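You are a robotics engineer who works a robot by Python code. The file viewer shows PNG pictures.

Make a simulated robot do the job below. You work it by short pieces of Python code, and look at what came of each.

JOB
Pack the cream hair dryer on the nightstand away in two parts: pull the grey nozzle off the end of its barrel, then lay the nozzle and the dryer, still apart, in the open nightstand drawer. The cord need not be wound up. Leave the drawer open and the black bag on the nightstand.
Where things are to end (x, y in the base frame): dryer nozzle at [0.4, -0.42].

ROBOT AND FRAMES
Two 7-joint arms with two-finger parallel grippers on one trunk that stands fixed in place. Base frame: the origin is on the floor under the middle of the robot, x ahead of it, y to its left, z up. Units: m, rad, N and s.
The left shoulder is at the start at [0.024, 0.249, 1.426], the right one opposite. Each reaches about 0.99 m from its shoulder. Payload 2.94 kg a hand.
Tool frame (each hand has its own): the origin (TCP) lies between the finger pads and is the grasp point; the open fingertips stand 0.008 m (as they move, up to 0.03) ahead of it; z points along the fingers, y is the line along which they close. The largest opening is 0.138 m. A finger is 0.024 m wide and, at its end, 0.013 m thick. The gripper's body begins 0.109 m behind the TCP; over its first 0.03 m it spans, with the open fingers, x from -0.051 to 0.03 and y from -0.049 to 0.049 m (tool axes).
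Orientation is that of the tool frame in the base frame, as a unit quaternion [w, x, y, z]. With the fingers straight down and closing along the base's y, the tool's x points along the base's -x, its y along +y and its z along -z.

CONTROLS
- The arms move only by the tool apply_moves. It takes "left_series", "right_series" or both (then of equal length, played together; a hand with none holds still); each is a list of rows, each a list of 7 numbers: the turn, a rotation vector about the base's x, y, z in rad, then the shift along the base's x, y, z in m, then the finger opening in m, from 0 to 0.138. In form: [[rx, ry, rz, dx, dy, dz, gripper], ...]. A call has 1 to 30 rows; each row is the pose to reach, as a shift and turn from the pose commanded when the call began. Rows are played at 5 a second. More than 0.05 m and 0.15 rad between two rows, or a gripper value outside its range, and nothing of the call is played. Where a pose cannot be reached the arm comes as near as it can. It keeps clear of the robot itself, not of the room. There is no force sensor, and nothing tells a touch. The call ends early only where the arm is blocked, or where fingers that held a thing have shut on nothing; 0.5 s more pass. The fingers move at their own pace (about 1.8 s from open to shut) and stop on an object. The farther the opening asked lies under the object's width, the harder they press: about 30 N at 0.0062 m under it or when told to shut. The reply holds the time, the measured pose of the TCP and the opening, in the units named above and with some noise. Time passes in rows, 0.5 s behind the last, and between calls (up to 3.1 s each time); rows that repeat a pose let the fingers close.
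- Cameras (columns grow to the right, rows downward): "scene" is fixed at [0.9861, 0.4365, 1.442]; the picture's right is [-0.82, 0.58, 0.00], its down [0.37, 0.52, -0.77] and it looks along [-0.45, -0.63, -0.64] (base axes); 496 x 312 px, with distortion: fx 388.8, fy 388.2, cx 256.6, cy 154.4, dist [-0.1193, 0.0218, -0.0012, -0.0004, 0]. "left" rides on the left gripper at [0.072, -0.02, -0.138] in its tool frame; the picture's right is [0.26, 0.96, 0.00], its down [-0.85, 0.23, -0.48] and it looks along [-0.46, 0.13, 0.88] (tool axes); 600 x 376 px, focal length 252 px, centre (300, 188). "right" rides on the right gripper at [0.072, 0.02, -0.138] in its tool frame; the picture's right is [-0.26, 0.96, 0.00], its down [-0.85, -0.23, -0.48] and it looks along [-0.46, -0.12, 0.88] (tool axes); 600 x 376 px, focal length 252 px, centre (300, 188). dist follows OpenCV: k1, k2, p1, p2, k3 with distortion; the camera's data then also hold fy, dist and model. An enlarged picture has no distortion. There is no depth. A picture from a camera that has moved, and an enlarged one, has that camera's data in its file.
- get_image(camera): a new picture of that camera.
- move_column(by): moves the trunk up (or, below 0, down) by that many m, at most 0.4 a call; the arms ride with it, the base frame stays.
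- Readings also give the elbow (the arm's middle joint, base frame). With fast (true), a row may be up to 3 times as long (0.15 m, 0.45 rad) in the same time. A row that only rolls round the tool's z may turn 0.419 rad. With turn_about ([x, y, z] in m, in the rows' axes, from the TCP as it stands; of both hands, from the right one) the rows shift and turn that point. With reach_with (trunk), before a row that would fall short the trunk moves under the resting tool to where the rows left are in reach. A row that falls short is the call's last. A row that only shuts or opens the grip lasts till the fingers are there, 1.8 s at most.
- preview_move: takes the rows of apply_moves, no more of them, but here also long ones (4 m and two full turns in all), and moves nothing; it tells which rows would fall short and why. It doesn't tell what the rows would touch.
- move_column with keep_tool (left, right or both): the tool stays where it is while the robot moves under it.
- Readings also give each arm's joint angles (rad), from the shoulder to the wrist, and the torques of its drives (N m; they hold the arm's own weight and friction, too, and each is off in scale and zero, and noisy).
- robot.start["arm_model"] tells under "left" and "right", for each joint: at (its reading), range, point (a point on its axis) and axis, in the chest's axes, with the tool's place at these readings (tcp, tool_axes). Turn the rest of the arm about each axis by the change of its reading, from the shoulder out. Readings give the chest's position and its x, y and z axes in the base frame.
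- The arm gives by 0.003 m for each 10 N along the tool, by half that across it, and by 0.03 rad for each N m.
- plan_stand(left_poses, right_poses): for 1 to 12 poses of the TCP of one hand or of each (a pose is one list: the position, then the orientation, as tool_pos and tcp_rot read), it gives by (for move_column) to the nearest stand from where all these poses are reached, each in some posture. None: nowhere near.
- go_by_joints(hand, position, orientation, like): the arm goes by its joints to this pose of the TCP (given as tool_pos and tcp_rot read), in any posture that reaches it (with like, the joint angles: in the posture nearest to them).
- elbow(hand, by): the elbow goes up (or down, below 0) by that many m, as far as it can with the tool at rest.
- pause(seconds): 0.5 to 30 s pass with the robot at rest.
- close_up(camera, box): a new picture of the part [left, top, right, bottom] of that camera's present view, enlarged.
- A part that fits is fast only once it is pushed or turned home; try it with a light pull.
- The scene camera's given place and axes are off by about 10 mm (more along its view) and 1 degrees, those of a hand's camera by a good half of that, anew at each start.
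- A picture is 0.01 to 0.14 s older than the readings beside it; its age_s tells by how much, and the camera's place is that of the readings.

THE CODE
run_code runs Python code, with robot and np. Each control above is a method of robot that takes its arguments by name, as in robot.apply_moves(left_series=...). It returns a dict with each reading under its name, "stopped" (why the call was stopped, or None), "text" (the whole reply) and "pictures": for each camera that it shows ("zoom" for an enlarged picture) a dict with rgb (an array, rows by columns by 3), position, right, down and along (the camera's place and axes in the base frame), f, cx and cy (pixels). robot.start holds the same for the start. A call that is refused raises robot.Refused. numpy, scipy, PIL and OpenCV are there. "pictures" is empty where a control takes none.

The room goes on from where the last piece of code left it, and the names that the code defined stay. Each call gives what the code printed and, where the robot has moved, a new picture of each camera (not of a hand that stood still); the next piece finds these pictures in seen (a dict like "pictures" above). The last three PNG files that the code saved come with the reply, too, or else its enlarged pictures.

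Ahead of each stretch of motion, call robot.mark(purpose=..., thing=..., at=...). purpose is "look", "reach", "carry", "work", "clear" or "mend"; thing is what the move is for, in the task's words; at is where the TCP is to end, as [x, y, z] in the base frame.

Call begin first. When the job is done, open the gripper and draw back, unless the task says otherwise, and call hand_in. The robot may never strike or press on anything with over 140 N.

Request:
begin()

```text
The code runs in /workdir/runs/start0.
time: 0.0
left_tool_pos: [0.3507, -0.0427, 0.8254]
left_tcp_rot: [0.0, 0.0, 1.0, 0.0]
left_finger_gap: 0.1379
left_joint angles: [0.129, -0.086, -0.867, 1.587, 0.037, -1.728, 0.915]
left_joint torques: [8.07, -7.99, 0.42, 6.75, -1.12, 0.04, -0.06]
left_elbow: [0.0868, 0.1886, 1.0601]
right_tool_pos: [0.3287, -0.461, 0.8646]
right_tcp_rot: [0.0, -0.002, 1.0, 0.0]
right_finger_gap: 0.1381
right_joint angles: [0.014, 1.267, -0.754, 2.032, 0.901, -1.107, 0.749]
right_joint torques: [11.33, 11.09, 6.8, 4.98, -1.0, -0.03, -0.49]
right_elbow: [0.0463, -0.6004, 1.2904]
trunk travel left (down, up): [-0.597, 0.137]
chest position: [0.0015, -0.0013, 1.4264]
chest axes: [[1.0, 0.0002, -0.0046], [-0.0002, 1.0, 0.0004], [0.0046, -0.0004, 1.0]]
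at 0 s; pictures: scene, right, left
```

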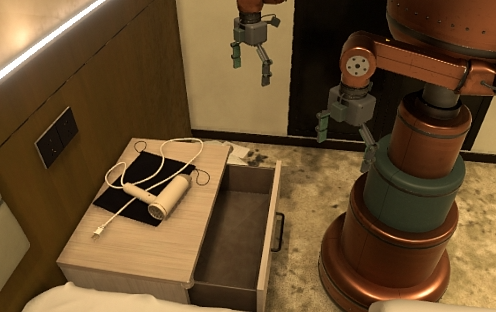

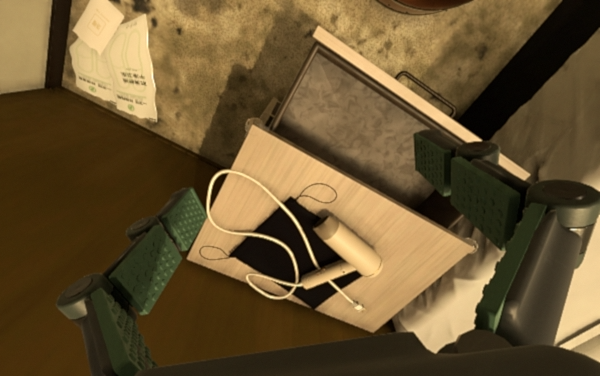

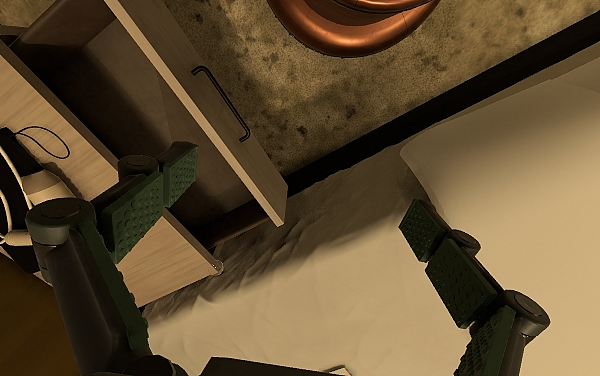

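```python
import cv2, json
from PIL import Image
S=robot.start
for k,v in S.items():
    if k not in('pictures','text'): print(k,v)
for c,p in S['pictures'].items():
    print(c,{k:v for k,v in p.items() if k!='rgb'})
z1=robot.close_up(camera='scene',box=[80,130,230,250])['pictures']['zoom']
z2=robot.close_up(camera='right',box=[270,170,420,320])['pictures']['zoom']
z3=robot.close_up(camera='scene',box=[40,110,310,312])['pictures']['zoom']
for z in (z1,z2,z3): print({k:(v if k!='rgb' else v.shape) for k,v in z.items()})
```

```text
stopped None
time 0.0
left_tool_pos [0.3507, -0.0427, 0.8254]
left_tcp_rot [0.0, 0.0, 1.0, 0.0]
left_finger_gap 0.1379
left_joint angles [0.129, -0.086, -0.867, 1.587, 0.037, -1.728, 0.915]
left_joint torques [8.07, -7.99, 0.42, 6.75, -1.12, 0.04, -0.06]
left_elbow [0.0868, 0.1886, 1.0601]
right_tool_pos [0.3287, -0.461, 0.8646]
right_tcp_rot [0.0, -0.002, 1.0, 0.0]
right_finger_gap 0.1381
right_joint angles [0.014, 1.267, -0.754, 2.032, 0.901, -1.107, 0.749]
right_joint torques [11.33, 11.09, 6.8, 4.98, -1.0, -0.03, -0.49]
right_elbow [0.0463, -0.6004, 1.2904]
trunk travel left (down, up) [-0.597, 0.137]
chest position [0.0015, -0.0013, 1.4264]
chest axes [[1.0, 0.0002, -0.0046], [-0.0002, 1.0, 0.0004], [0.0046, -0.0004, 1.0]]
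arm_model {'left': {'at': [0.12881, -0.08587, -0.8683, 1.5872, 0.03718, -1.72753, 0.9149], 'range': [[-1.15192, 2.96706], [-0.40143, 2.56563], [-2.56563, 2.56563], [0.03491, 2.51327], [-2.86234, 2.86234], [-2.00713, 2.00713], [-3.00197, 3.00197]], 'point': [[0.0198, 0.1755, 0.0001], [0.0226, 0.2494, 0.0002], [0.036, 0.2395, -0.1109], [0.0863, 0.1915, -0.3655], [0.157, 0.1017, -0.3792], [0.3503, -0.0423, -0.3416], [0.3506, -0.0423, -0.3966]], 'axis': [[0.0, -0.9555, -0.2951], [0.9917, -0.0379, 0.1228], [-0.1191, 0.0883, 0.9889], [-0.7881, -0.6143, -0.04], [-0.6019, 0.7826, -0.1589], [-0.7923, -0.6101, -0.0034], [-0.0045, 0.0002, 1.0]], 'slides': [False, False, False, False, False, False, False], 'tcp': [0.3515, -0.0423, -0.5986], 'tool_axes': [[-1.0, -0.0002, -0.0045], [-0.0002, 1.0, -0.0002], [0.0045, -0.0002, -1.0]]}, 'right': {'at': [0.01326, 1.26781, -0.75451, 2.03087, 0.90111, -1.10706, 0.74892], 'range': [[-1.15192, 2.96706], [-0.40143, 2.56563], [-2.56563, 2.56563], [0.03491, 2.51327], [-2.86234, 2.86234], [-2.00713, 2.00713], [-3.00197, 3.00197]], 'point': [[0.0198, -0.1744, 0.0002], [0.0201, -0.2483, 0.0002], [0.0209, -0.3555, -0.0332], [0.0462, -0.5991, -0.1318], [0.1294, -0.5559, -0.1985], [0.3282, -0.4607, -0.3029], [0.3285, -0.4607, -0.3579]], 'axis': [[0.0, -0.9552, 0.2959], [-0.9999, -0.0039, -0.0128], [0.0076, -0.9545, -0.298], [0.6768, -0.2145, 0.7042], [0.6562, 0.6093, -0.4451], [0.6817, -0.7316, 0.0034], [0.0041, -0.0008, -1.0]], 'slides': [False, False, False, False, False, False, False], 'tcp': [0.3293, -0.4609, -0.5599], 'tool_axes': [[-1.0, -0.0012, -0.0041], [-0.0012, 1.0, -0.0008], [0.0041, -0.0008, -1.0]]}}
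scene {'position': array([0.9861, 0.4365, 1.442 ]), 'right': array([-0.8155,  0.5788,  0.    ]), 'down': array([ 0.3694,  0.5205, -0.7698]), 'along': array([-0.4456, -0.6278, -0.6382]), 'f': 388.8, 'cx': 256.6, 'cy': 154.4, 'fy': 388.2, 'dist': array([-0.1193,  0.0218, -0.0012, -0.0004,  0.    ]), 'model': 'radial', 'age_s': 0.034}
right {'position': array([ 0.2567, -0.442 ,  1.0018]), 'right': array([ 0.2604,  0.9655, -0.0013]), 'down': array([ 0.8493, -0.2284,  0.476 ]), 'along': array([ 0.4593, -0.125 , -0.8795]), 'f': 251.9, 'cx': 300.0, 'cy': 188.0, 'age_s': 0.039}
left {'position': array([ 0.2777, -0.062 ,  0.9638]), 'right': array([-2.618e-01,  9.652e-01,  3.000e-04]), 'down': array([0.8495, 0.2303, 0.4746]), 'along': array([ 0.458 ,  0.1245, -0.8802]), 'f': 251.9, 'cx': 300.0, 'cy': 188.0, 'age_s': 0.047}
{'position': array([0.9861, 0.4365, 1.442 ]), 'right': array([-0.8155,  0.5788,  0.    ]), 'down': array([ 0.3694,  0.5205, -0.7698]), 'along': array([-0.4456, -0.6278, -0.6382]), 'f': 976.5, 'cx': 510.5, 'cy': 62.5, 'age_s': 0.034, 'rgb': (312, 496, 3)}
{'position': array([ 0.2567, -0.442 ,  1.0018]), 'right': array([ 0.2604,  0.9655, -0.0013]), 'down': array([ 0.8493, -0.2284,  0.476 ]), 'along': array([ 0.4593, -0.125 , -0.8795]), 'f': 631.3, 'cx': 187.2, 'cy': 45.1, 'age_s': 0.039, 'rgb': (376, 600, 3)}
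{'position': array([0.9861, 0.4365, 1.442 ]), 'right': array([-0.8155,  0.5788,  0.    ]), 'down': array([ 0.3694,  0.5205, -0.7698]), 'along': array([-0.4456, -0.6278, -0.6382]), 'f': 566.3, 'cx': 375.5, 'cy': 67.1, 'age_s': 0.034, 'rgb': (312, 496, 3)}
at 0 s; pictures: 002_zoom.png, 003_zoom.png, 004_zoom.png
```

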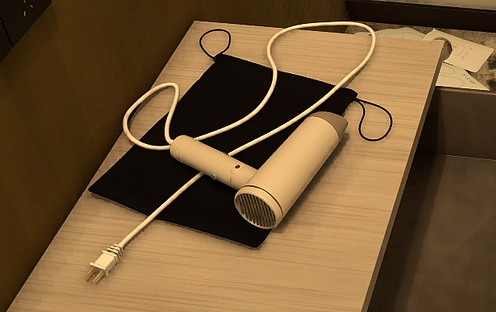

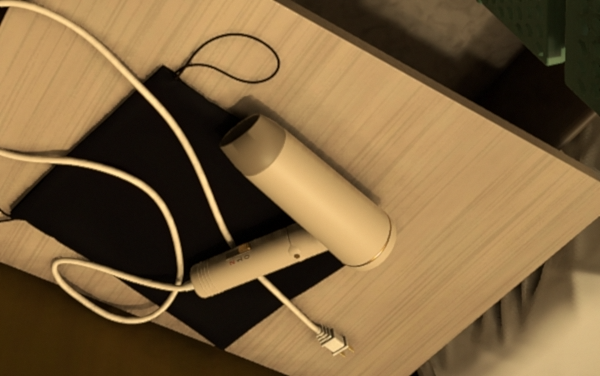

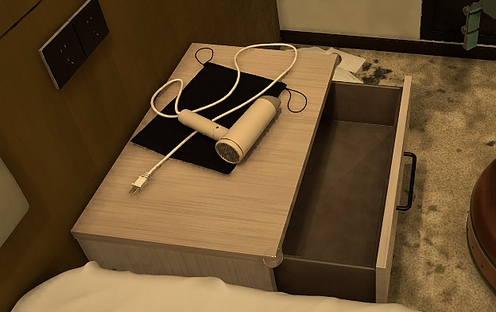

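```python
def zoom(cam,box):
    return robot.close_up(camera=cam,box=box)['pictures']['zoom']
def save(p,name,s=2,grid=True):
    im=cv2.resize(np.ascontiguousarray(p['rgb']),None,fx=s,fy=s,interpolation=cv2.INTER_CUBIC)
    Image.fromarray(im).save(name)
a1=zoom('scene',[130,165,210,225]); a2=zoom('right',[295,200,395,300]); a3=zoom('left',[0,130,130,260])
save(a1,'a1.png');save(a2,'a2.png');save(a3,'a3.png')
for z in (a1,a2,a3): print({k:(v if k!='rgb' else v.shape) for k,v in z.items()})
```

```text
{'position': array([0.9861, 0.4365, 1.442 ]), 'right': array([-0.8155,  0.5788,  0.    ]), 'down': array([ 0.3694,  0.5205, -0.7698]), 'along': array([-0.4456, -0.6278, -0.6382]), 'f': 1974.2, 'cx': 693.4, 'cy': -54.2, 'age_s': 0.034, 'rgb': (312, 496, 3)}
{'position': array([ 0.2567, -0.442 ,  1.0018]), 'right': array([ 0.2604,  0.9655, -0.0013]), 'down': array([ 0.8493, -0.2284,  0.476 ]), 'along': array([ 0.4593, -0.125 , -0.8795]), 'f': 947.0, 'cx': 130.8, 'cy': -45.1, 'age_s': 0.039, 'rgb': (376, 600, 3)}
{'position': array([ 0.2777, -0.062 ,  0.9638]), 'right': array([-2.618e-01,  9.652e-01,  3.000e-04]), 'down': array([0.8495, 0.2303, 0.4746]), 'along': array([ 0.458 ,  0.1245, -0.8802]), 'f': 728.4, 'cx': 867.7, 'cy': 167.8, 'age_s': 0.047, 'rgb': (376, 600, 3)}
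at 0 s; pictures: a1.png, a2.png, a3.png
```

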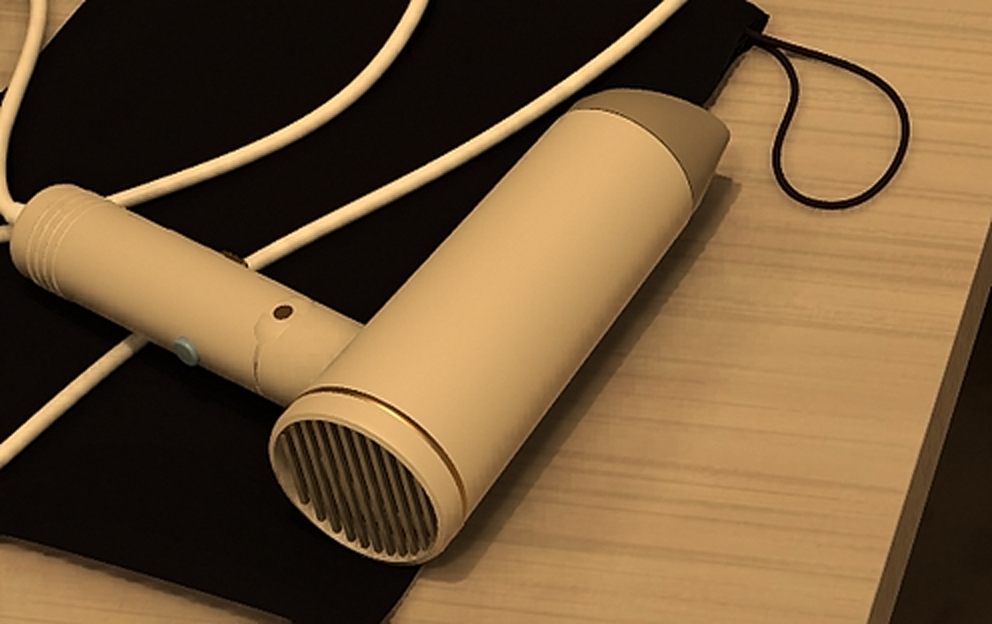

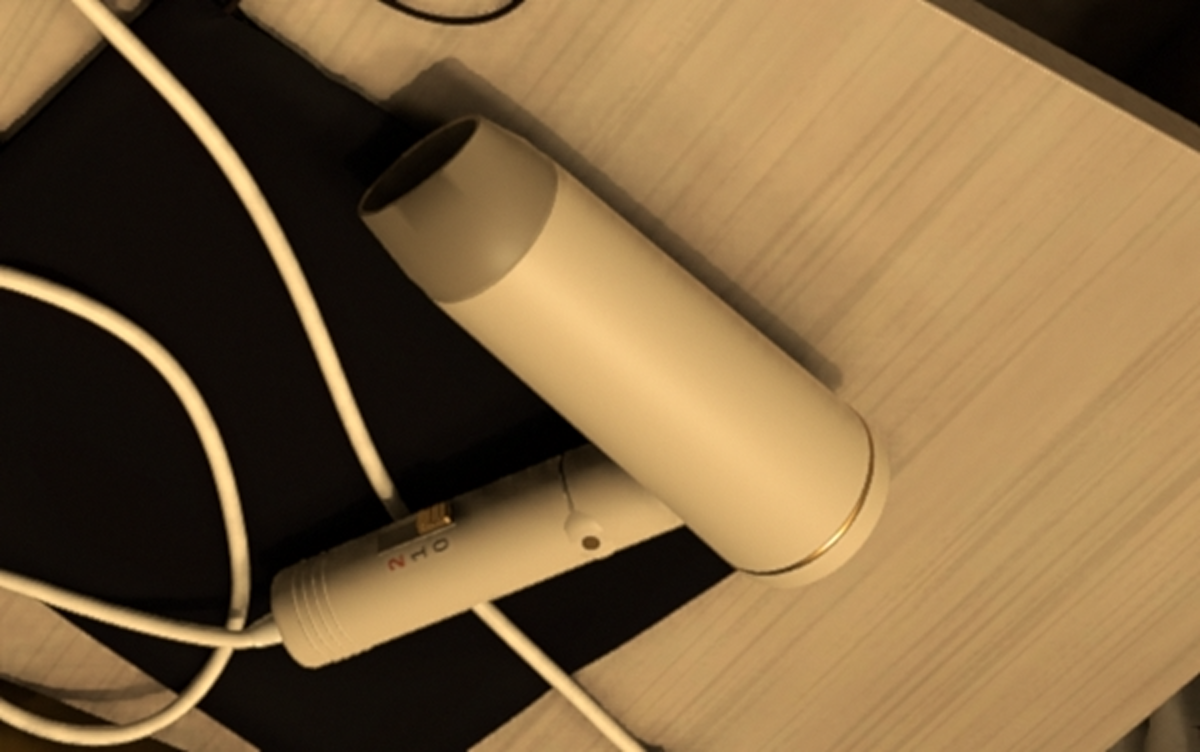

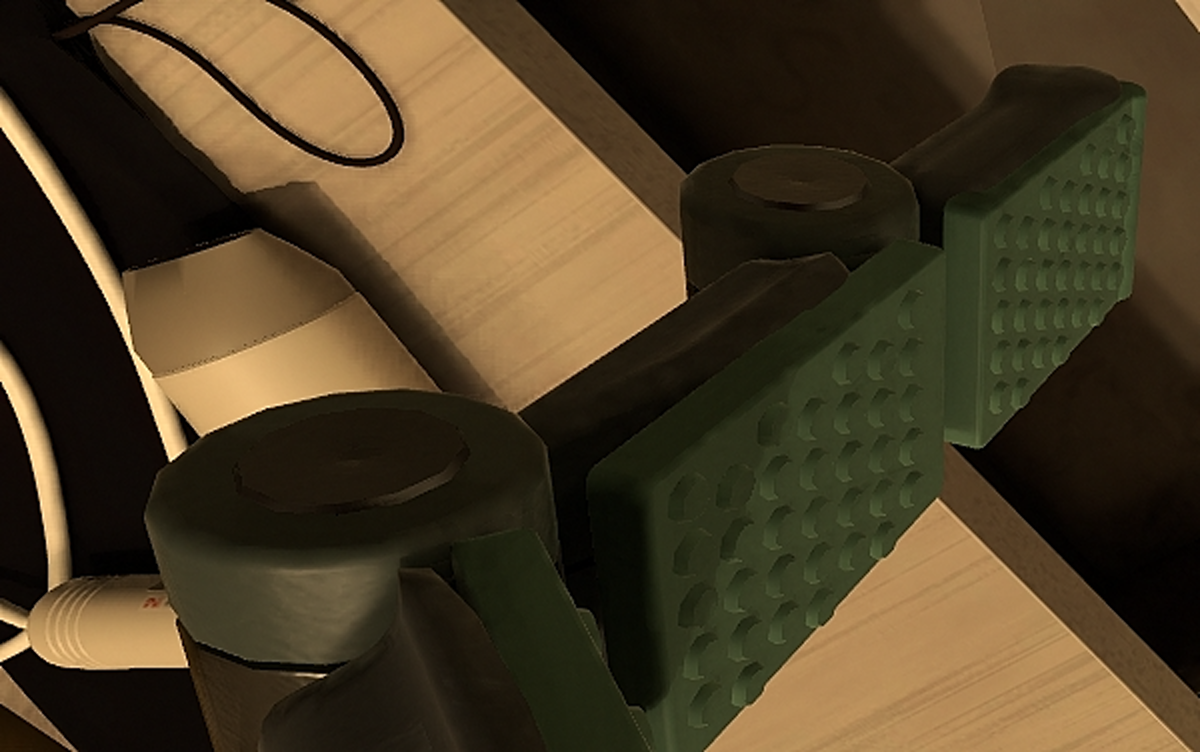

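```python
b1=zoom('scene',[40,120,310,312]); b2=zoom('right',[170,10,550,350]); b3=zoom('left',[0,0,320,320])
save(b1,'b1.png',3);save(b2,'b2.png');save(b3,'b3.png')
def ray(p,u,v,s=1):
    u=(u+0.5)/s-0.5; v=(v+0.5)/s-0.5
    if 'dist' in p:
        K=np.array([[p['f'],0,p['cx']],[0,p['fy'],p['cy']],[0,0,1]])
        x,y=cv2.undistortPoints(np.array([[[u,v]]],float),K,np.array(p['dist']))[0,0]
    else:
        x=(u-p['cx'])/p['f']; y=(v-p['cy'])/p['f']
    d=p['along']+x*p['right']+y*p['down']
    return np.array(p['position']),d/np.linalg.norm(d)
def tri(*rs):
    A=np.zeros((3,3));b=np.zeros(3)
    for o,d in rs:
        M=np.eye(3)-np.outer(d,d);A+=M;b+=M@o
    x=np.linalg.solve(A,b)
    return x.round(4),[round(float(np.linalg.norm(np.cross(x-o,d))),4) for o,d in rs]
def onz(r,z):
    o,d=r; return (o+d*(z-o[2])/d[2]).round(4)
def proj(p,X,s=1):
    v=np.array(X)-p['position']; z=v@p['along']
    return (np.stack([p['cx']+p['f']*(v@p['right'])/z,p['cy']+p['f']*(v@p['down'])/z],-1)+0.5)*s-0.5
print('hinge dot',tri(ray(a1,283,312,2),ray(a2,591,542,2)))
print('cord exit',tri(ray(a1,17,215,2),ray(a2,277,628,2),ray(a3,28,628,2)))
print('bag corner',tri(ray(a1,748,35,2),ray(a2,228,8,2),ray(a3,58,36,2)))
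```

```text
hinge dot (array([ 0.762 , -0.4681,  0.5464]), [0.007, 0.007])
cord exit (array([ 0.8059, -0.5938,  0.5193]), [0.0069, 0.0112, 0.0089])
bag corner (array([ 0.5555, -0.5435,  0.5033]), [0.0118, 0.0129, 0.0055])
at 0 s; pictures: b1.png, b2.png, b3.png
```

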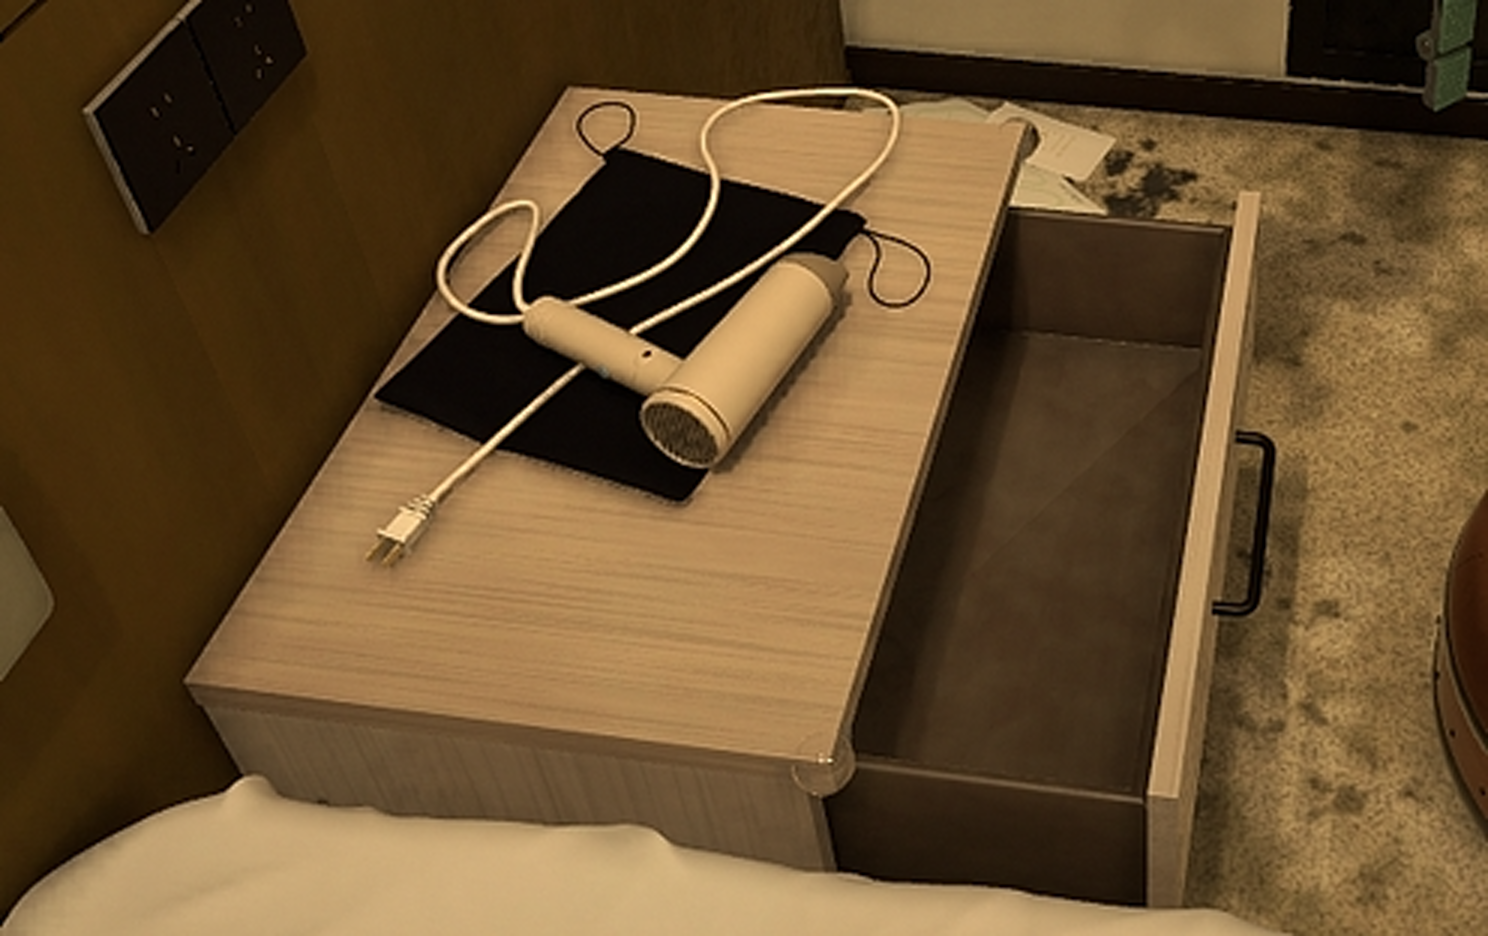

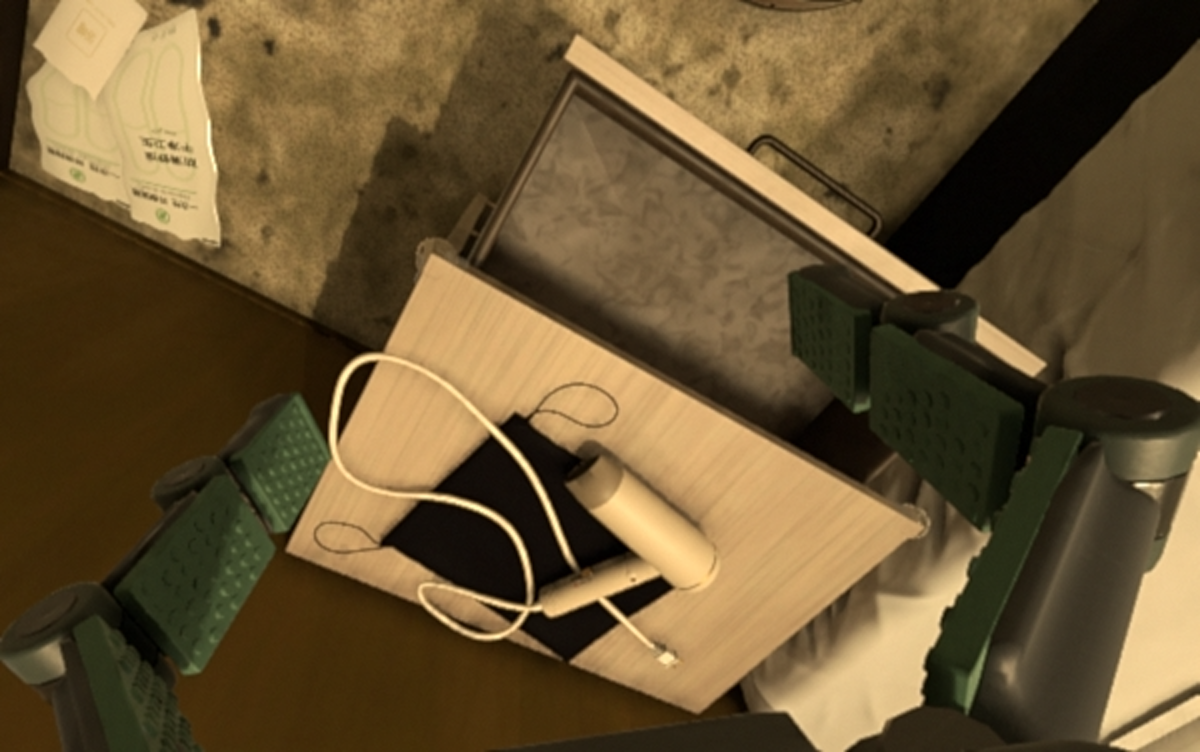

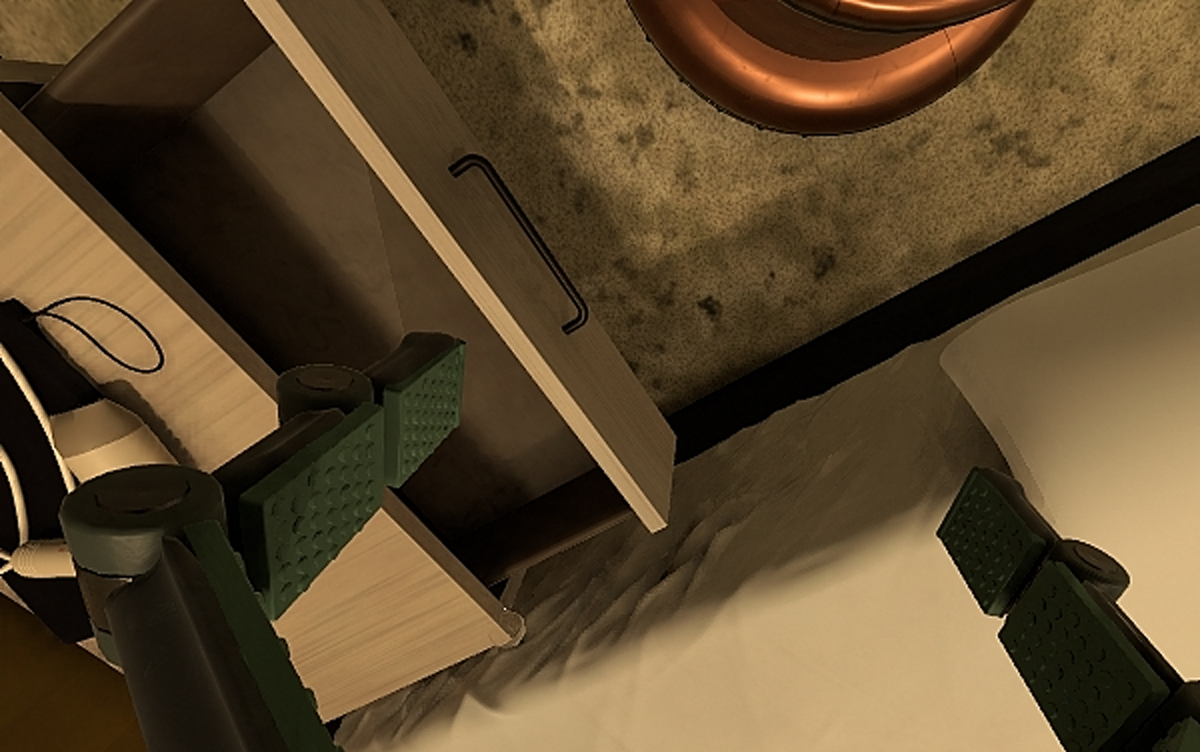

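```python
from scipy.optimize import least_squares
from scipy.spatial.transform import Rotation as R
obs={
 'top_FL':[('s',b1,831,765,3),('r',b2,921,524,2),('l',b3,511,639,2)],
 'top_FR':[('s',b1,1026,123,3),('r',b2,432,253,2)],
 'top_BL':[('s',b1,186,681,3),('r',b2,697,712,2)],
 'top_BR':[('s',b1,568,87,3),('r',b2,286,550,2)],
 'front_L_out':[('s',b1,1178,797,3),('r',b2,1047,364,2),('l',b3,667,525,2)],
 'front_L_in':[('s',b1,1149,795,3),('l',b3,652,532,2)],
 'front_R_out':[('s',b1,1260,193,3),('r',b2,577,35,2)],
 'front_R_in':[('s',b1,1240,192,3),('r',b2,565,57,2)],
 'hinge':[('s',a1,283,312,2),('r',a2,591,542,2)],
 'cordexit':[('s',a1,19,217,2),('r',a2,277,628,2),('l',a3,28,628,2)],
 'bagstr':[('s',a1,752,37,2),('r',b2,529,418,2),('l',a3,82,27,2)],
 'bag_FLc':[('s',b1,685,503,3)],
 'bag_BLc':[('s',b1,374,399,3),('r',b2,567,661,2)],
 'bag_BRc':[('s',b1,604,156,3),('r',b2,382,544,2)],
 'plug':[('s',b1,406,524,3),('r',b2,666,657,2)],
 'hR':[('s',b1,1237,437,3),('l',b3,453,171,2)],
 'hL':[('s',b1,1213,608,3),('l',b3,565,329,2)],
 'floor_FR':[('r',b2,560,122,2),('l',b3,275,44,2)],
}
obs.pop('bag_FLc');obs.pop('floor_FR')
names=list(obs)
X0=np.array([tri(*[ray(p,u,v,s) for c,p,u,v,s in obs[n]])[0] for n in names])
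for n,x in zip(names,X0): print(n,x)
def corr(p,c6):
    q=dict(p); Rm=R.from_rotvec(c6[:3]).as_matrix()
    for k in('right','down','along'): q[k]=Rm@p[k]
    q['position']=p['position']+c6[3:]
    return q
ci={'s':0,'r':1,'l':2}
def res(x):
    C=x[:18].reshape(3,6);X=x[18:].reshape(-1,3);r=[]
    for i,n in enumerate(names):
        for c,p,u,v,s in obs[n]:
            r+=list((proj(corr(p,C[ci[c]]),X[i],s)-[u,v])/(p['f']*s)/0.002)
    r+=list(C[0,:3]/0.012)+list(C[0,3:]/0.009)
    for j in(1,2): r+=list(C[j,:3]/0.007)+list(C[j,3:]/0.004)
    r+=list((X[:4,2]-X[:4,2].mean())/0.001)+list((X[4:8,2]-X[4:8,2].mean())/0.001)
    return np.array(r)
sol=least_squares(res,np.r_[np.zeros(18),X0.ravel()])
C=sol.x[:18].reshape(3,6);X=dict(zip(names,sol.x[18:].reshape(-1,3)))
print(C.round(4),sol.cost)
for n in names: print(n,X[n].round(4))
print(np.round(res(sol.x),1))
```

```text
top_FL [ 0.7978 -0.1345  0.5099]
top_FR [ 0.3689 -0.5816  0.4953]
top_BL [ 1.0952 -0.4241  0.5018]
top_BR [ 0.6711 -0.8899  0.4765]
front_L_out [ 0.6323 -0.0094  0.4852]
front_L_in [ 0.649  -0.0252  0.4788]
front_R_out [ 0.243  -0.4138  0.4815]
front_R_in [ 0.2544 -0.4263  0.4786]
hinge [ 0.762  -0.4681  0.5464]
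cordexit [ 0.8057 -0.5935  0.5192]
bagstr [ 0.5532 -0.5413  0.4999]
bag_BLc [ 0.9294 -0.5831  0.5071]
bag_BRc [ 0.6854 -0.762   0.4884]
plug [ 0.9463 -0.4512  0.5145]
hR [ 0.3787 -0.2824  0.3781]
hL [ 0.4953 -0.1594  0.3879]
[[-0.0016  0.0003 -0.0297 -0.0046  0.0033  0.0072]
 [-0.0061  0.0014  0.0059  0.0009  0.0008 -0.0012]
 [ 0.0002  0.0078  0.0004  0.0001 -0.0015 -0.0002]] 11.09016430785809
top_FL [ 0.7805 -0.1348  0.516 ]
top_FR [ 0.3522 -0.5644  0.5163]
top_BL [ 1.065  -0.4214  0.5163]
top_BR [ 0.6376 -0.8488  0.5161]
front_L_out [ 0.6204 -0.0083  0.4871]
front_L_in [ 0.6324 -0.0209  0.4866]
front_R_out [ 0.2266 -0.4047  0.4866]
front_R_in [ 0.2385 -0.4171  0.4865]
hinge [ 0.7349 -0.4612  0.5626]
cordexit [ 0.7757 -0.5771  0.5391]
bagstr [ 0.5347 -0.5257  0.517 ]
bag_BLc [ 0.8965 -0.5724  0.5275]
bag_BRc [ 0.6538 -0.734   0.5198]
plug [ 0.9171 -0.4465  0.5298]
hR [ 0.3651 -0.263   0.4046]
hL [ 0.4791 -0.1489  0.4035]
[-0.4 -0.1  0.6  0.5 -0.2 -0.7 -0.1  0.5 -0.1 -0.1 -0.4 -0.2  0.1 -0.4
  0.  -0.3  0.1  0.   0.3  0.4 -0.5 -0.6  0.1  0.6  0.2 -0.1 -0.1  0.2
  0.2 -0.4  0.1  0.1  0.  -0.7  0.1  0.1 -0.3 -0.2  0.1 -0.1  1.1 -0.5
 -0.9  0.6  0.6  0.3 -0.1  1.8  0.4  0.1 -0.5 -0.3 -0.3 -0.3  0.1 -0.2
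  0.2  0.2 -0.1  0.1 -0.1 -0.1  0.1 -0.1 -0.2 -0.1  0.1 -0.   0.2  0.1
 -0.1  0.  -0.1  0.  -2.5 -0.5  0.4  0.8 -0.9  0.2  0.8  0.2  0.2 -0.3
  0.   1.1  0.1  0.  -0.4 -0.1 -0.2  0.1  0.1 -0.1  0.4 -0.1 -0.1 -0.2]
at 0 s; pictures: none, as the robot has not moved
```

```python
cs=lambda p:corr(p,C[0]); cr=lambda p:corr(p,C[1]); cl=lambda p:corr(p,C[2])
A1,A2,A3=cs(a1),cr(a2),cl(a3); B1,B2,B3=cs(b1),cr(b2),cl(b3)
e1=np.array([1,1,0])/2**.5; e2=np.array([1,-1,0])/2**.5; ez=np.array([0,0,1.])
N=lambda p:np.array([p@e1,p@e2,p[2]]).round(4)
for n in names: print(n,N(X[n]))
sil=[ray(A1,u,v,2) for u,v in[(560,121),(440,243),(367,322),(690,215),(580,367),(475,508)]]+[ray(A2,u,v,2) for u,v in[(562,167),(700,279),(840,393),(445,306),(590,442),(730,565)]]+[ray(A3,u,v,2) for u,v in[(365,300),(435,385),(160,383),(195,430)]]
seam=[ray(A1,u,v,2) for u,v in[(590,109),(640,125),(680,165),(692,195)]]+[ray(A2,u,v,2) for u,v in[(557,180),(552,210),(528,252),(490,286),(455,301)]]+[ray(A3,u,v,2) for u,v in[(170,374),(260,346),(345,303)]]
gold=[ray(A1,u,v,2) for u,v in[(330,388),(395,410),(440,452),(464,495)]]+[ray(A2,u,v,2) for u,v in[(871,460),(851,518),(805,562),(760,574)]]
def axis(x):
    return np.array([np.cos(x[3])*np.cos(x[4]),np.sin(x[3])*np.cos(x[4]),np.sin(x[4])])
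def circ(r,c,a,rad):
    o,d=r; u=np.cross(a,ez);u/=np.linalg.norm(u);w=np.cross(a,u)
    t=np.linspace(0,2*np.pi,2000)[:,None];P=c+rad*(np.cos(t)*u+np.sin(t)*w)
    return np.linalg.norm(np.cross(P-o,d),axis=1).min()
def rf(x):
    c=x[:3];a=axis(x);rad=x[5];r=[]
    for o,d in sil:
        n=np.cross(a,d);n/=np.linalg.norm(n);r.append(abs((o-c)@n)-rad)
    r+=[circ(q,c,a,rad) for q in seam]+[circ(q,c+a*x[6],a,rad) for q in gold]
    return np.array(r)*1000
s2=least_squares(rf,[0.61,-0.49,0.55,0.6,0,0.032,0.16],x_scale=[.01,.01,.01,.1,.1,.01,.01],diff_step=1e-4)
print(s2.x.round(4),np.degrees(s2.x[3:5]),rf(s2.x).round(1))
cS=s2.x[:3];ax=axis(s2.x)
print('tip ends',tri(ray(A2,360,213,2),ray(A3,125,272,2)),tri(ray(A2,478,117,2),ray(A3,257,230,2),ray(A1,728,130,2)))
print('rear', onz(ray(A1,355,490,2),(cS+ax*.17)[2]))
print('floor corner',tri(ray(B1,1201,349,3),ray(B3,275,44,2)))
for z in(0.33,0.35,0.37,0.39):
    print(z,'s',N(onz(ray(B1,1201,349,3),z)),N(onz(ray(B1,1020,332,3),z)),'l',N(onz(ray(B3,275,44,2),z)),N(onz(ray(B3,205,103,2),z)),N(onz(ray(B3,597,467,2),z)),'r',N(onz(ray(B2,560,122,2),z)))
for z in(0.45,0.46,0.47,0.48):
    print(z,'s',N(onz(ray(B1,1226,232,3),z)),N(onz(ray(B1,1010,213,3),z)),N(onz(ray(B1,1143,790,3),z)),N(onz(ray(B1,860,757,3),z)),'r',N(onz(ray(B2,580,82,2),z)),N(onz(ray(B2,475,262,2),z)),'l',N(onz(ray(B3,20,110,2),z)))
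```

```text
top_FL [0.4565 0.6472 0.516 ]
top_FR [-0.1501  0.6481  0.5163]
top_BL [0.4551 1.0511 0.5163]
top_BR [-0.1494  1.0511  0.5161]
front_L_out [0.4328 0.4446 0.4871]
front_L_in [0.4324 0.462  0.4866]
front_R_out [-0.126   0.4464  0.4866]
front_R_in [-0.1263  0.4635  0.4865]
hinge [0.1935 0.8458 0.5626]
cordexit [0.1404 0.9565 0.5391]
bagstr [0.0064 0.7498 0.517 ]
bag_BLc [0.2292 1.0387 0.5275]
bag_BRc [-0.0567  0.9813  0.5198]
plug [0.3327 0.9642 0.5298]
hR [0.0722 0.4441 0.4046]
hL [0.2335 0.4441 0.4035]
[ 0.6163 -0.4685  0.5437  0.5534  0.0675  0.0292  0.1427] [31.70638743  3.8667363 ] [-2.3  0.4  0.9 -3.4  0.3  2.7 -2.3  0.1  2.5 -1.5  1.9  3.4 -1.3  0.4
 -3.1 -2.5  0.7  1.3  0.9  0.3  1.3  0.   0.7  0.3  0.3  1.   2.   0.2
  0.1  0.5  0.4  1.5  0.6  0.4  0.3  1.5]
tip ends (array([ 0.6042, -0.5055,  0.5426]), [0.0, 0.0]) (array([ 0.576, -0.463,  0.546]), [0.0009, 0.0029, 0.0022])
rear [ 0.7473 -0.3859  0.5552]
floor corner (array([ 0.3068, -0.4001,  0.3751]), [0.0194, 0.0194])
0.33 s [-0.0914  0.4892  0.33  ] [-0.0902  0.65    0.33  ] l [-0.0965  0.5399  0.33  ] [-0.0969  0.6323  0.33  ] [0.4066 0.5404 0.33  ] r [-0.0984  0.5083  0.33  ]
0.35 s [-0.0718  0.4873  0.35  ] [-0.0706  0.6452  0.35  ] l [-0.0887  0.5304  0.35  ] [-0.089   0.6199  0.35  ] [0.3985 0.5309 0.35  ] r [-0.0993  0.5079  0.35  ]
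0.37 s [-0.0523  0.4854  0.37  ] [-0.0511  0.6404  0.37  ] l [-0.0809  0.521   0.37  ] [-0.0812  0.6075  0.37  ] [0.3905 0.5214 0.37  ] r [-0.1003  0.5074  0.37  ]
0.39 s [-0.0326  0.4836  0.39  ] [-0.0315  0.6357  0.39  ] l [-0.073   0.5116  0.39  ] [-0.0733  0.5953  0.39  ] [0.3824 0.5121 0.39  ] r [-0.1012  0.5071  0.39  ]
0.45 s [-0.1129  0.4728  0.45  ] [-0.1118  0.6573  0.45  ] [0.4081 0.4696 0.45  ] [0.4098 0.6484 0.45  ] r [-0.1053  0.4706  0.45  ] [-0.1119  0.6556  0.45  ] l [-0.116   0.6831  0.45  ]
0.46 s [-0.1017  0.4719  0.46  ] [-0.1006  0.6544  0.46  ] [0.414  0.4687 0.46  ] [0.4158 0.6458 0.46  ] r [-0.1057  0.471   0.46  ] [-0.1121  0.6527  0.46  ] l [-0.1108  0.6745  0.46  ]
0.47 s [-0.0905  0.4711  0.47  ] [-0.0894  0.6517  0.47  ] [0.42   0.4679 0.47  ] [0.4218 0.6431 0.47  ] r [-0.1061  0.4714  0.47  ] [-0.1125  0.6498  0.47  ] l [-0.1056  0.6659  0.47  ]
0.48 s [-0.0793  0.4702  0.48  ] [-0.0783  0.6491  0.48  ] [0.426 0.467 0.48 ] [0.4277 0.6404 0.48  ] r [-0.1066  0.4719  0.48  ] [-0.1129  0.6469  0.48  ] l [-0.1003  0.6573  0.48  ]
at 0 s; pictures: none, as the robot has not moved
```

```python
def sdist(c,a,o,d):
    n=np.cross(a,d);nn=np.linalg.norm(n);n=n/nn
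    t=np.cross(o-c,d)@n/nn
    return abs((o-c)@n),t
def rf(x):
    c=x[:3];a=axis(x);r=[]
    for o,d in sil:
        ds,t=sdist(c,a,o,d); r.append(ds-(x[5]+(x[7]-x[5])*t/x[6]))
    r+=[circ(q,c,a,x[5]) for q in seam]+[circ(q,c+a*x[6],a,x[7]) for q in gold]
    return np.array(r)*1000
s2=least_squares(rf,[0.6163,-0.4685,0.546,0.55,0.03,0.027,0.143,0.032],x_scale=[.01,.01,.01,.1,.1,.01,.01,.01],diff_step=1e-4)
print(s2.x.round(4),np.degrees(s2.x[3:5]),rf(s2.x).round(1))
cS=s2.x[:3];ax=axis(s2.x)
lat=np.cross(ax,ez);lat/=np.linalg.norm(lat); up=np.cross(lat,ax)
D=lambda p:np.array([(p-cS)@ax,(p-cS)@lat,(p-cS)@up]).round(4)
hs=[ray(A1,u,v,2) for u,v in[(110,200),(200,245),(310,298),(355,321),(65,298),(130,332),(240,386),(280,404)]]+[ray(A2,u,v,2) for u,v in[(335,547),(480,489),(580,447),(365,650),(470,609),(600,558),(675,528)]]
def rh(x):
    c=np.array([0.755,x[0],x[1]]);a=axis([0,0,0,x[2],x[3]])
    return np.array([sdist(c,a,o,d)[0]-x[4] for o,d in hs])*1000
s3=least_squares(rh,[-0.52,0.54,-1.2,0,0.018]);print(s3.x,np.degrees(s3.x[2:4]),rh(s3.x).round(1))
for n in('hinge','cordexit','plug'):print(n,D(X[n]))
print('tips',D(np.array([0.6042,-0.5055,0.5426])),D(np.array([0.576,-0.463,0.546])))
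print('rear',D(onz(ray(A1,355,490,2),(cS+ax*.155)[2])))
# nozzle outline in left cam, on the axis' horizontal plane
for uv in[(125,272),(130,335),(155,376),(257,230),(335,266),(358,293)]: print(uv,sdist(cS,ax,*ray(A3,*uv,2)))
for uv in[(360,213),(400,265),(440,302),(478,117),(520,135),(557,163)]: print(uv,sdist(cS,ax,*ray(A2,*uv,2)))
n1=zoom('left',[5,155,85,215]);n2=zoom('right',[305,205,355,250]);n3=zoom('right',[295,250,365,300])
save(n1,'n1.png');save(n2,'n2.png');save(n3,'n3.png')
```

```text
[ 0.6147 -0.4679  0.5457  0.5284  0.0267  0.0272  0.1425  0.0326] [30.27420774  1.53076487] [-0.3  0.1 -0.6 -1.1 -0.3 -0.4 -1.  -0.4  0.2  0.6  1.2 -0.2  1.2  1.1
 -1.9 -1.6  1.   1.4  1.   0.6  1.1  0.4  0.1  0.2  0.8  0.8  1.6  0.6
  0.4  0.3  0.   0.3  0.5  0.1  0.5  0.3]
[-0.51576554  0.54205881 -1.22802143 -0.07103427  0.01698859] [-70.36044491  -4.0699636 ] [ 0.3 -0.1 -0.1 -0.4  0.   0.4 -0.1 -0.7  0.4 -0.1  0.   0.2  0.2  0.1
 -0.1]
hinge [0.1076 0.0549 0.0141]
cordexit [ 0.0837  0.1755 -0.0089]
plug [ 0.2714  0.134  -0.0231]
tips [-0.0281  0.0272 -0.0024] [-0.0309 -0.0237  0.0011]
rear [ 0.1522 -0.0004  0.    ]
(125, 272) (np.float64(0.014806459720109246), np.float64(-0.029684133627759096))
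(130, 335) (np.float64(0.023498864958976226), np.float64(-0.01224981432977555))
(155, 376) (np.float64(0.025269701524784395), np.float64(0.0015312912189059818))
(257, 230) (np.float64(0.017133549126957175), np.float64(-0.02823039486791763))
(335, 266) (np.float64(0.02759451160580473), np.float64(-0.009762247845075074))
(358, 293) (np.float64(0.02813338626487476), np.float64(0.0007186981853580374))
(360, 213) (np.float64(0.02331553890790732), np.float64(-0.035128543807834735))
(400, 265) (np.float64(0.027359702362322255), np.float64(-0.01436784034983656))
(440, 302) (np.float64(0.028081749123030936), np.float64(0.0037336244857829604))
(478, 117) (np.float64(0.0207522891354982), np.float64(-0.026371062220414677))
(520, 135) (np.float64(0.02511190731216039), np.float64(-0.012214441700629318))
(557, 163) (np.float64(0.02630995666555161), np.float64(0.003233196086101765))
at 0 s; pictures: n1.png, n2.png, n3.png
```

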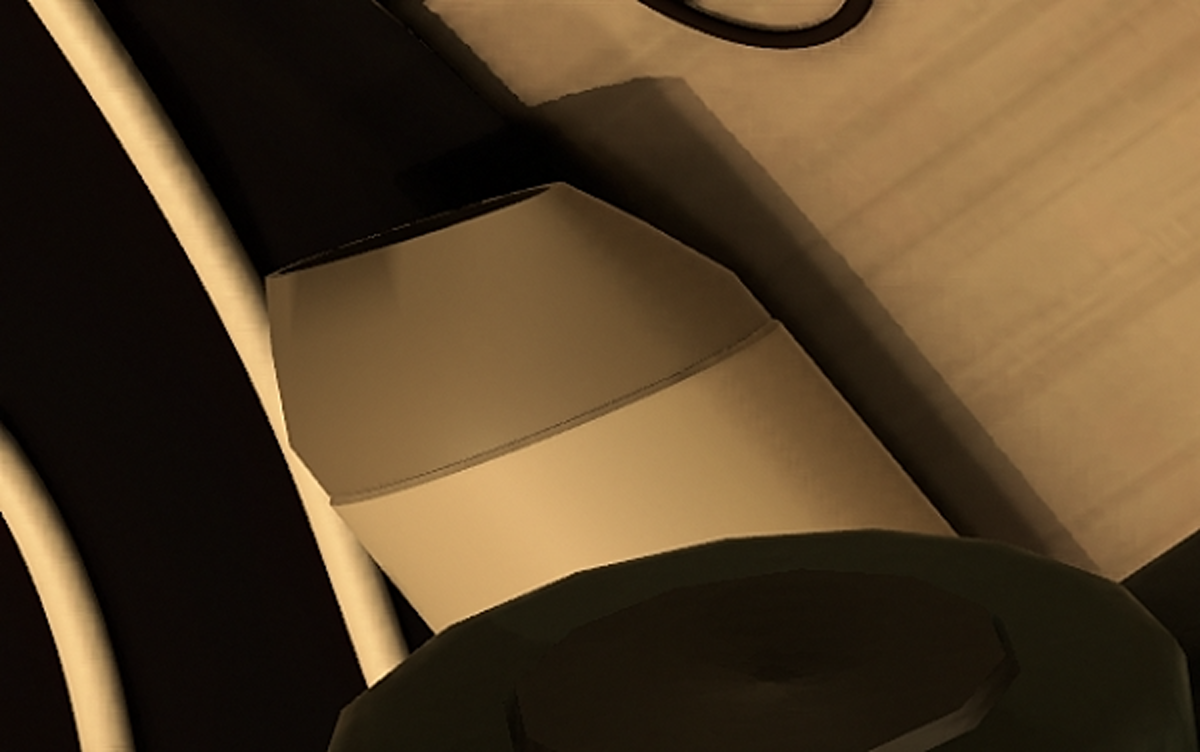

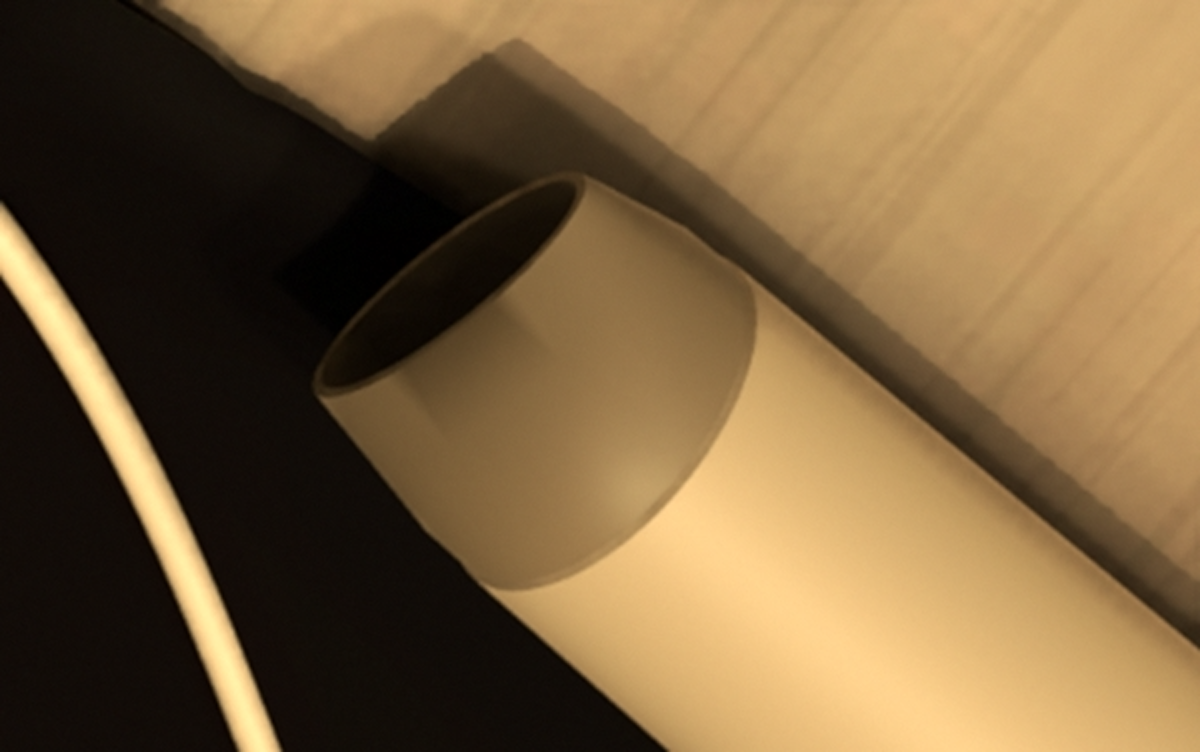

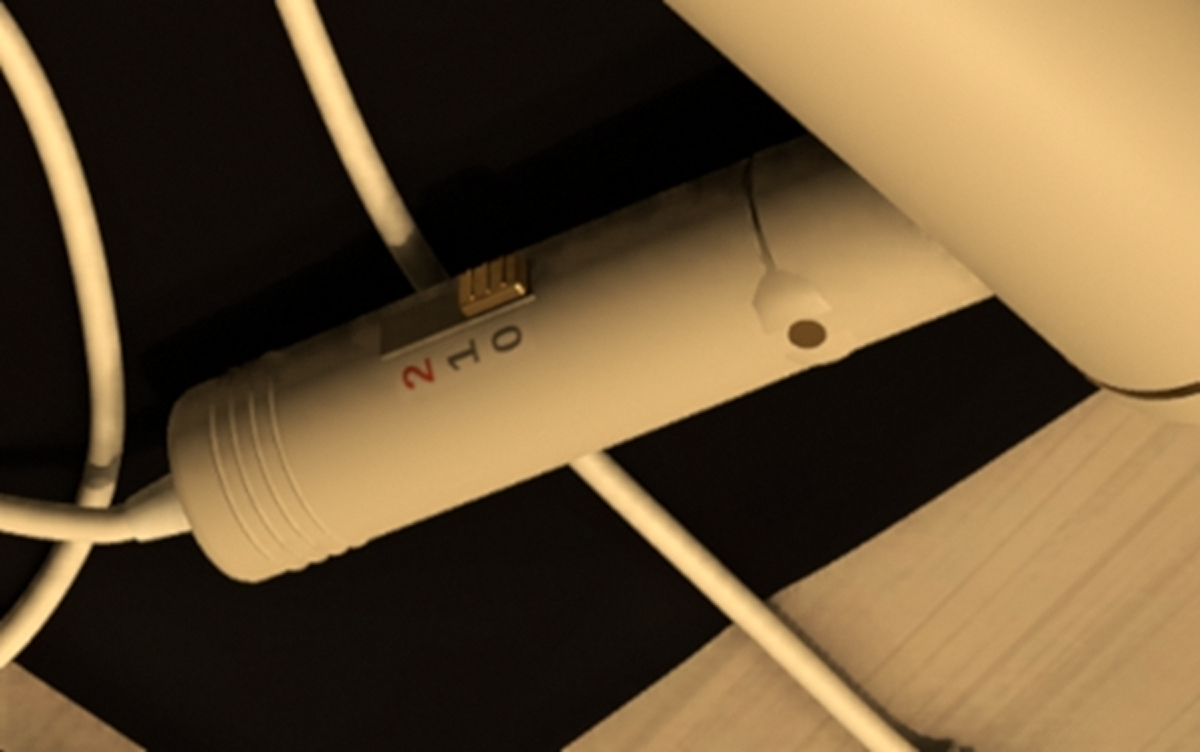

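```python
def dirz(deg): return np.array([np.cos(np.radians(deg)),np.sin(np.radians(deg)),0])
def frame(z,xh):
    z=np.array(z,float);z/=np.linalg.norm(z);x=np.array(xh,float);x=x-z*(x@z);x/=np.linalg.norm(x)
    return np.c_[x,np.cross(z,x),z]
def quat(M): q=R.from_matrix(M).as_quat(); return [float(q[3]),float(q[0]),float(q[1]),float(q[2])]
def mat(q): return R.from_quat([q[1],q[2],q[3],q[0]]).as_matrix()
def pose(p,M): return [float(v) for v in p]+quat(M)
gR=cS+ax*0.066; gR[2]=0.557; MR=frame(-ez,-ax)
print(gR)
def ps(**k):
    try:
        r=robot.plan_stand(**k); return r['text']
    except Exception as e: return repr(e)
print('R grasp',ps(right_poses=[pose(gR,MR)]))
print('L grasp',ps(left_poses=[pose(gR,MR)]))
print('R place',ps(right_poses=[pose(0.3*e1+0.57*e2+0.365*ez,frame(-ez,-e2))]))
for yaw in(-45,-60,-80):
  for t in(10,15,20,25):
    d=dirz(yaw);z=d*np.sin(np.radians(t))-ez*np.cos(np.radians(t))
    print(yaw,t,ps(left_poses=[pose([0.4,-0.42,0.36],frame(z,d))]))
g1=zoom('scene',[215,0,305,95]);g2=zoom('scene',[300,25,410,180]);g3=zoom('scene',[300,0,496,312])
save(g1,'g1.png');save(g2,'g2.png',3);save(g3,'g3.png')
```

```text
[ 0.67166012 -0.43459942  0.557     ]
R grasp by: -0.5
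L grasp by: None
R place by: -0.5
-45 10 by: None
-45 15 by: None
-45 20 by: None
-45 25 by: None
-60 10 by: None
-60 15 by: None
-60 20 by: None
-60 25 by: -0.5
-80 10 by: None
-80 15 by: None
-80 20 by: None
-80 25 by: -0.5
at 0 s; pictures: scene, g1.png, g2.png, g3.png
```

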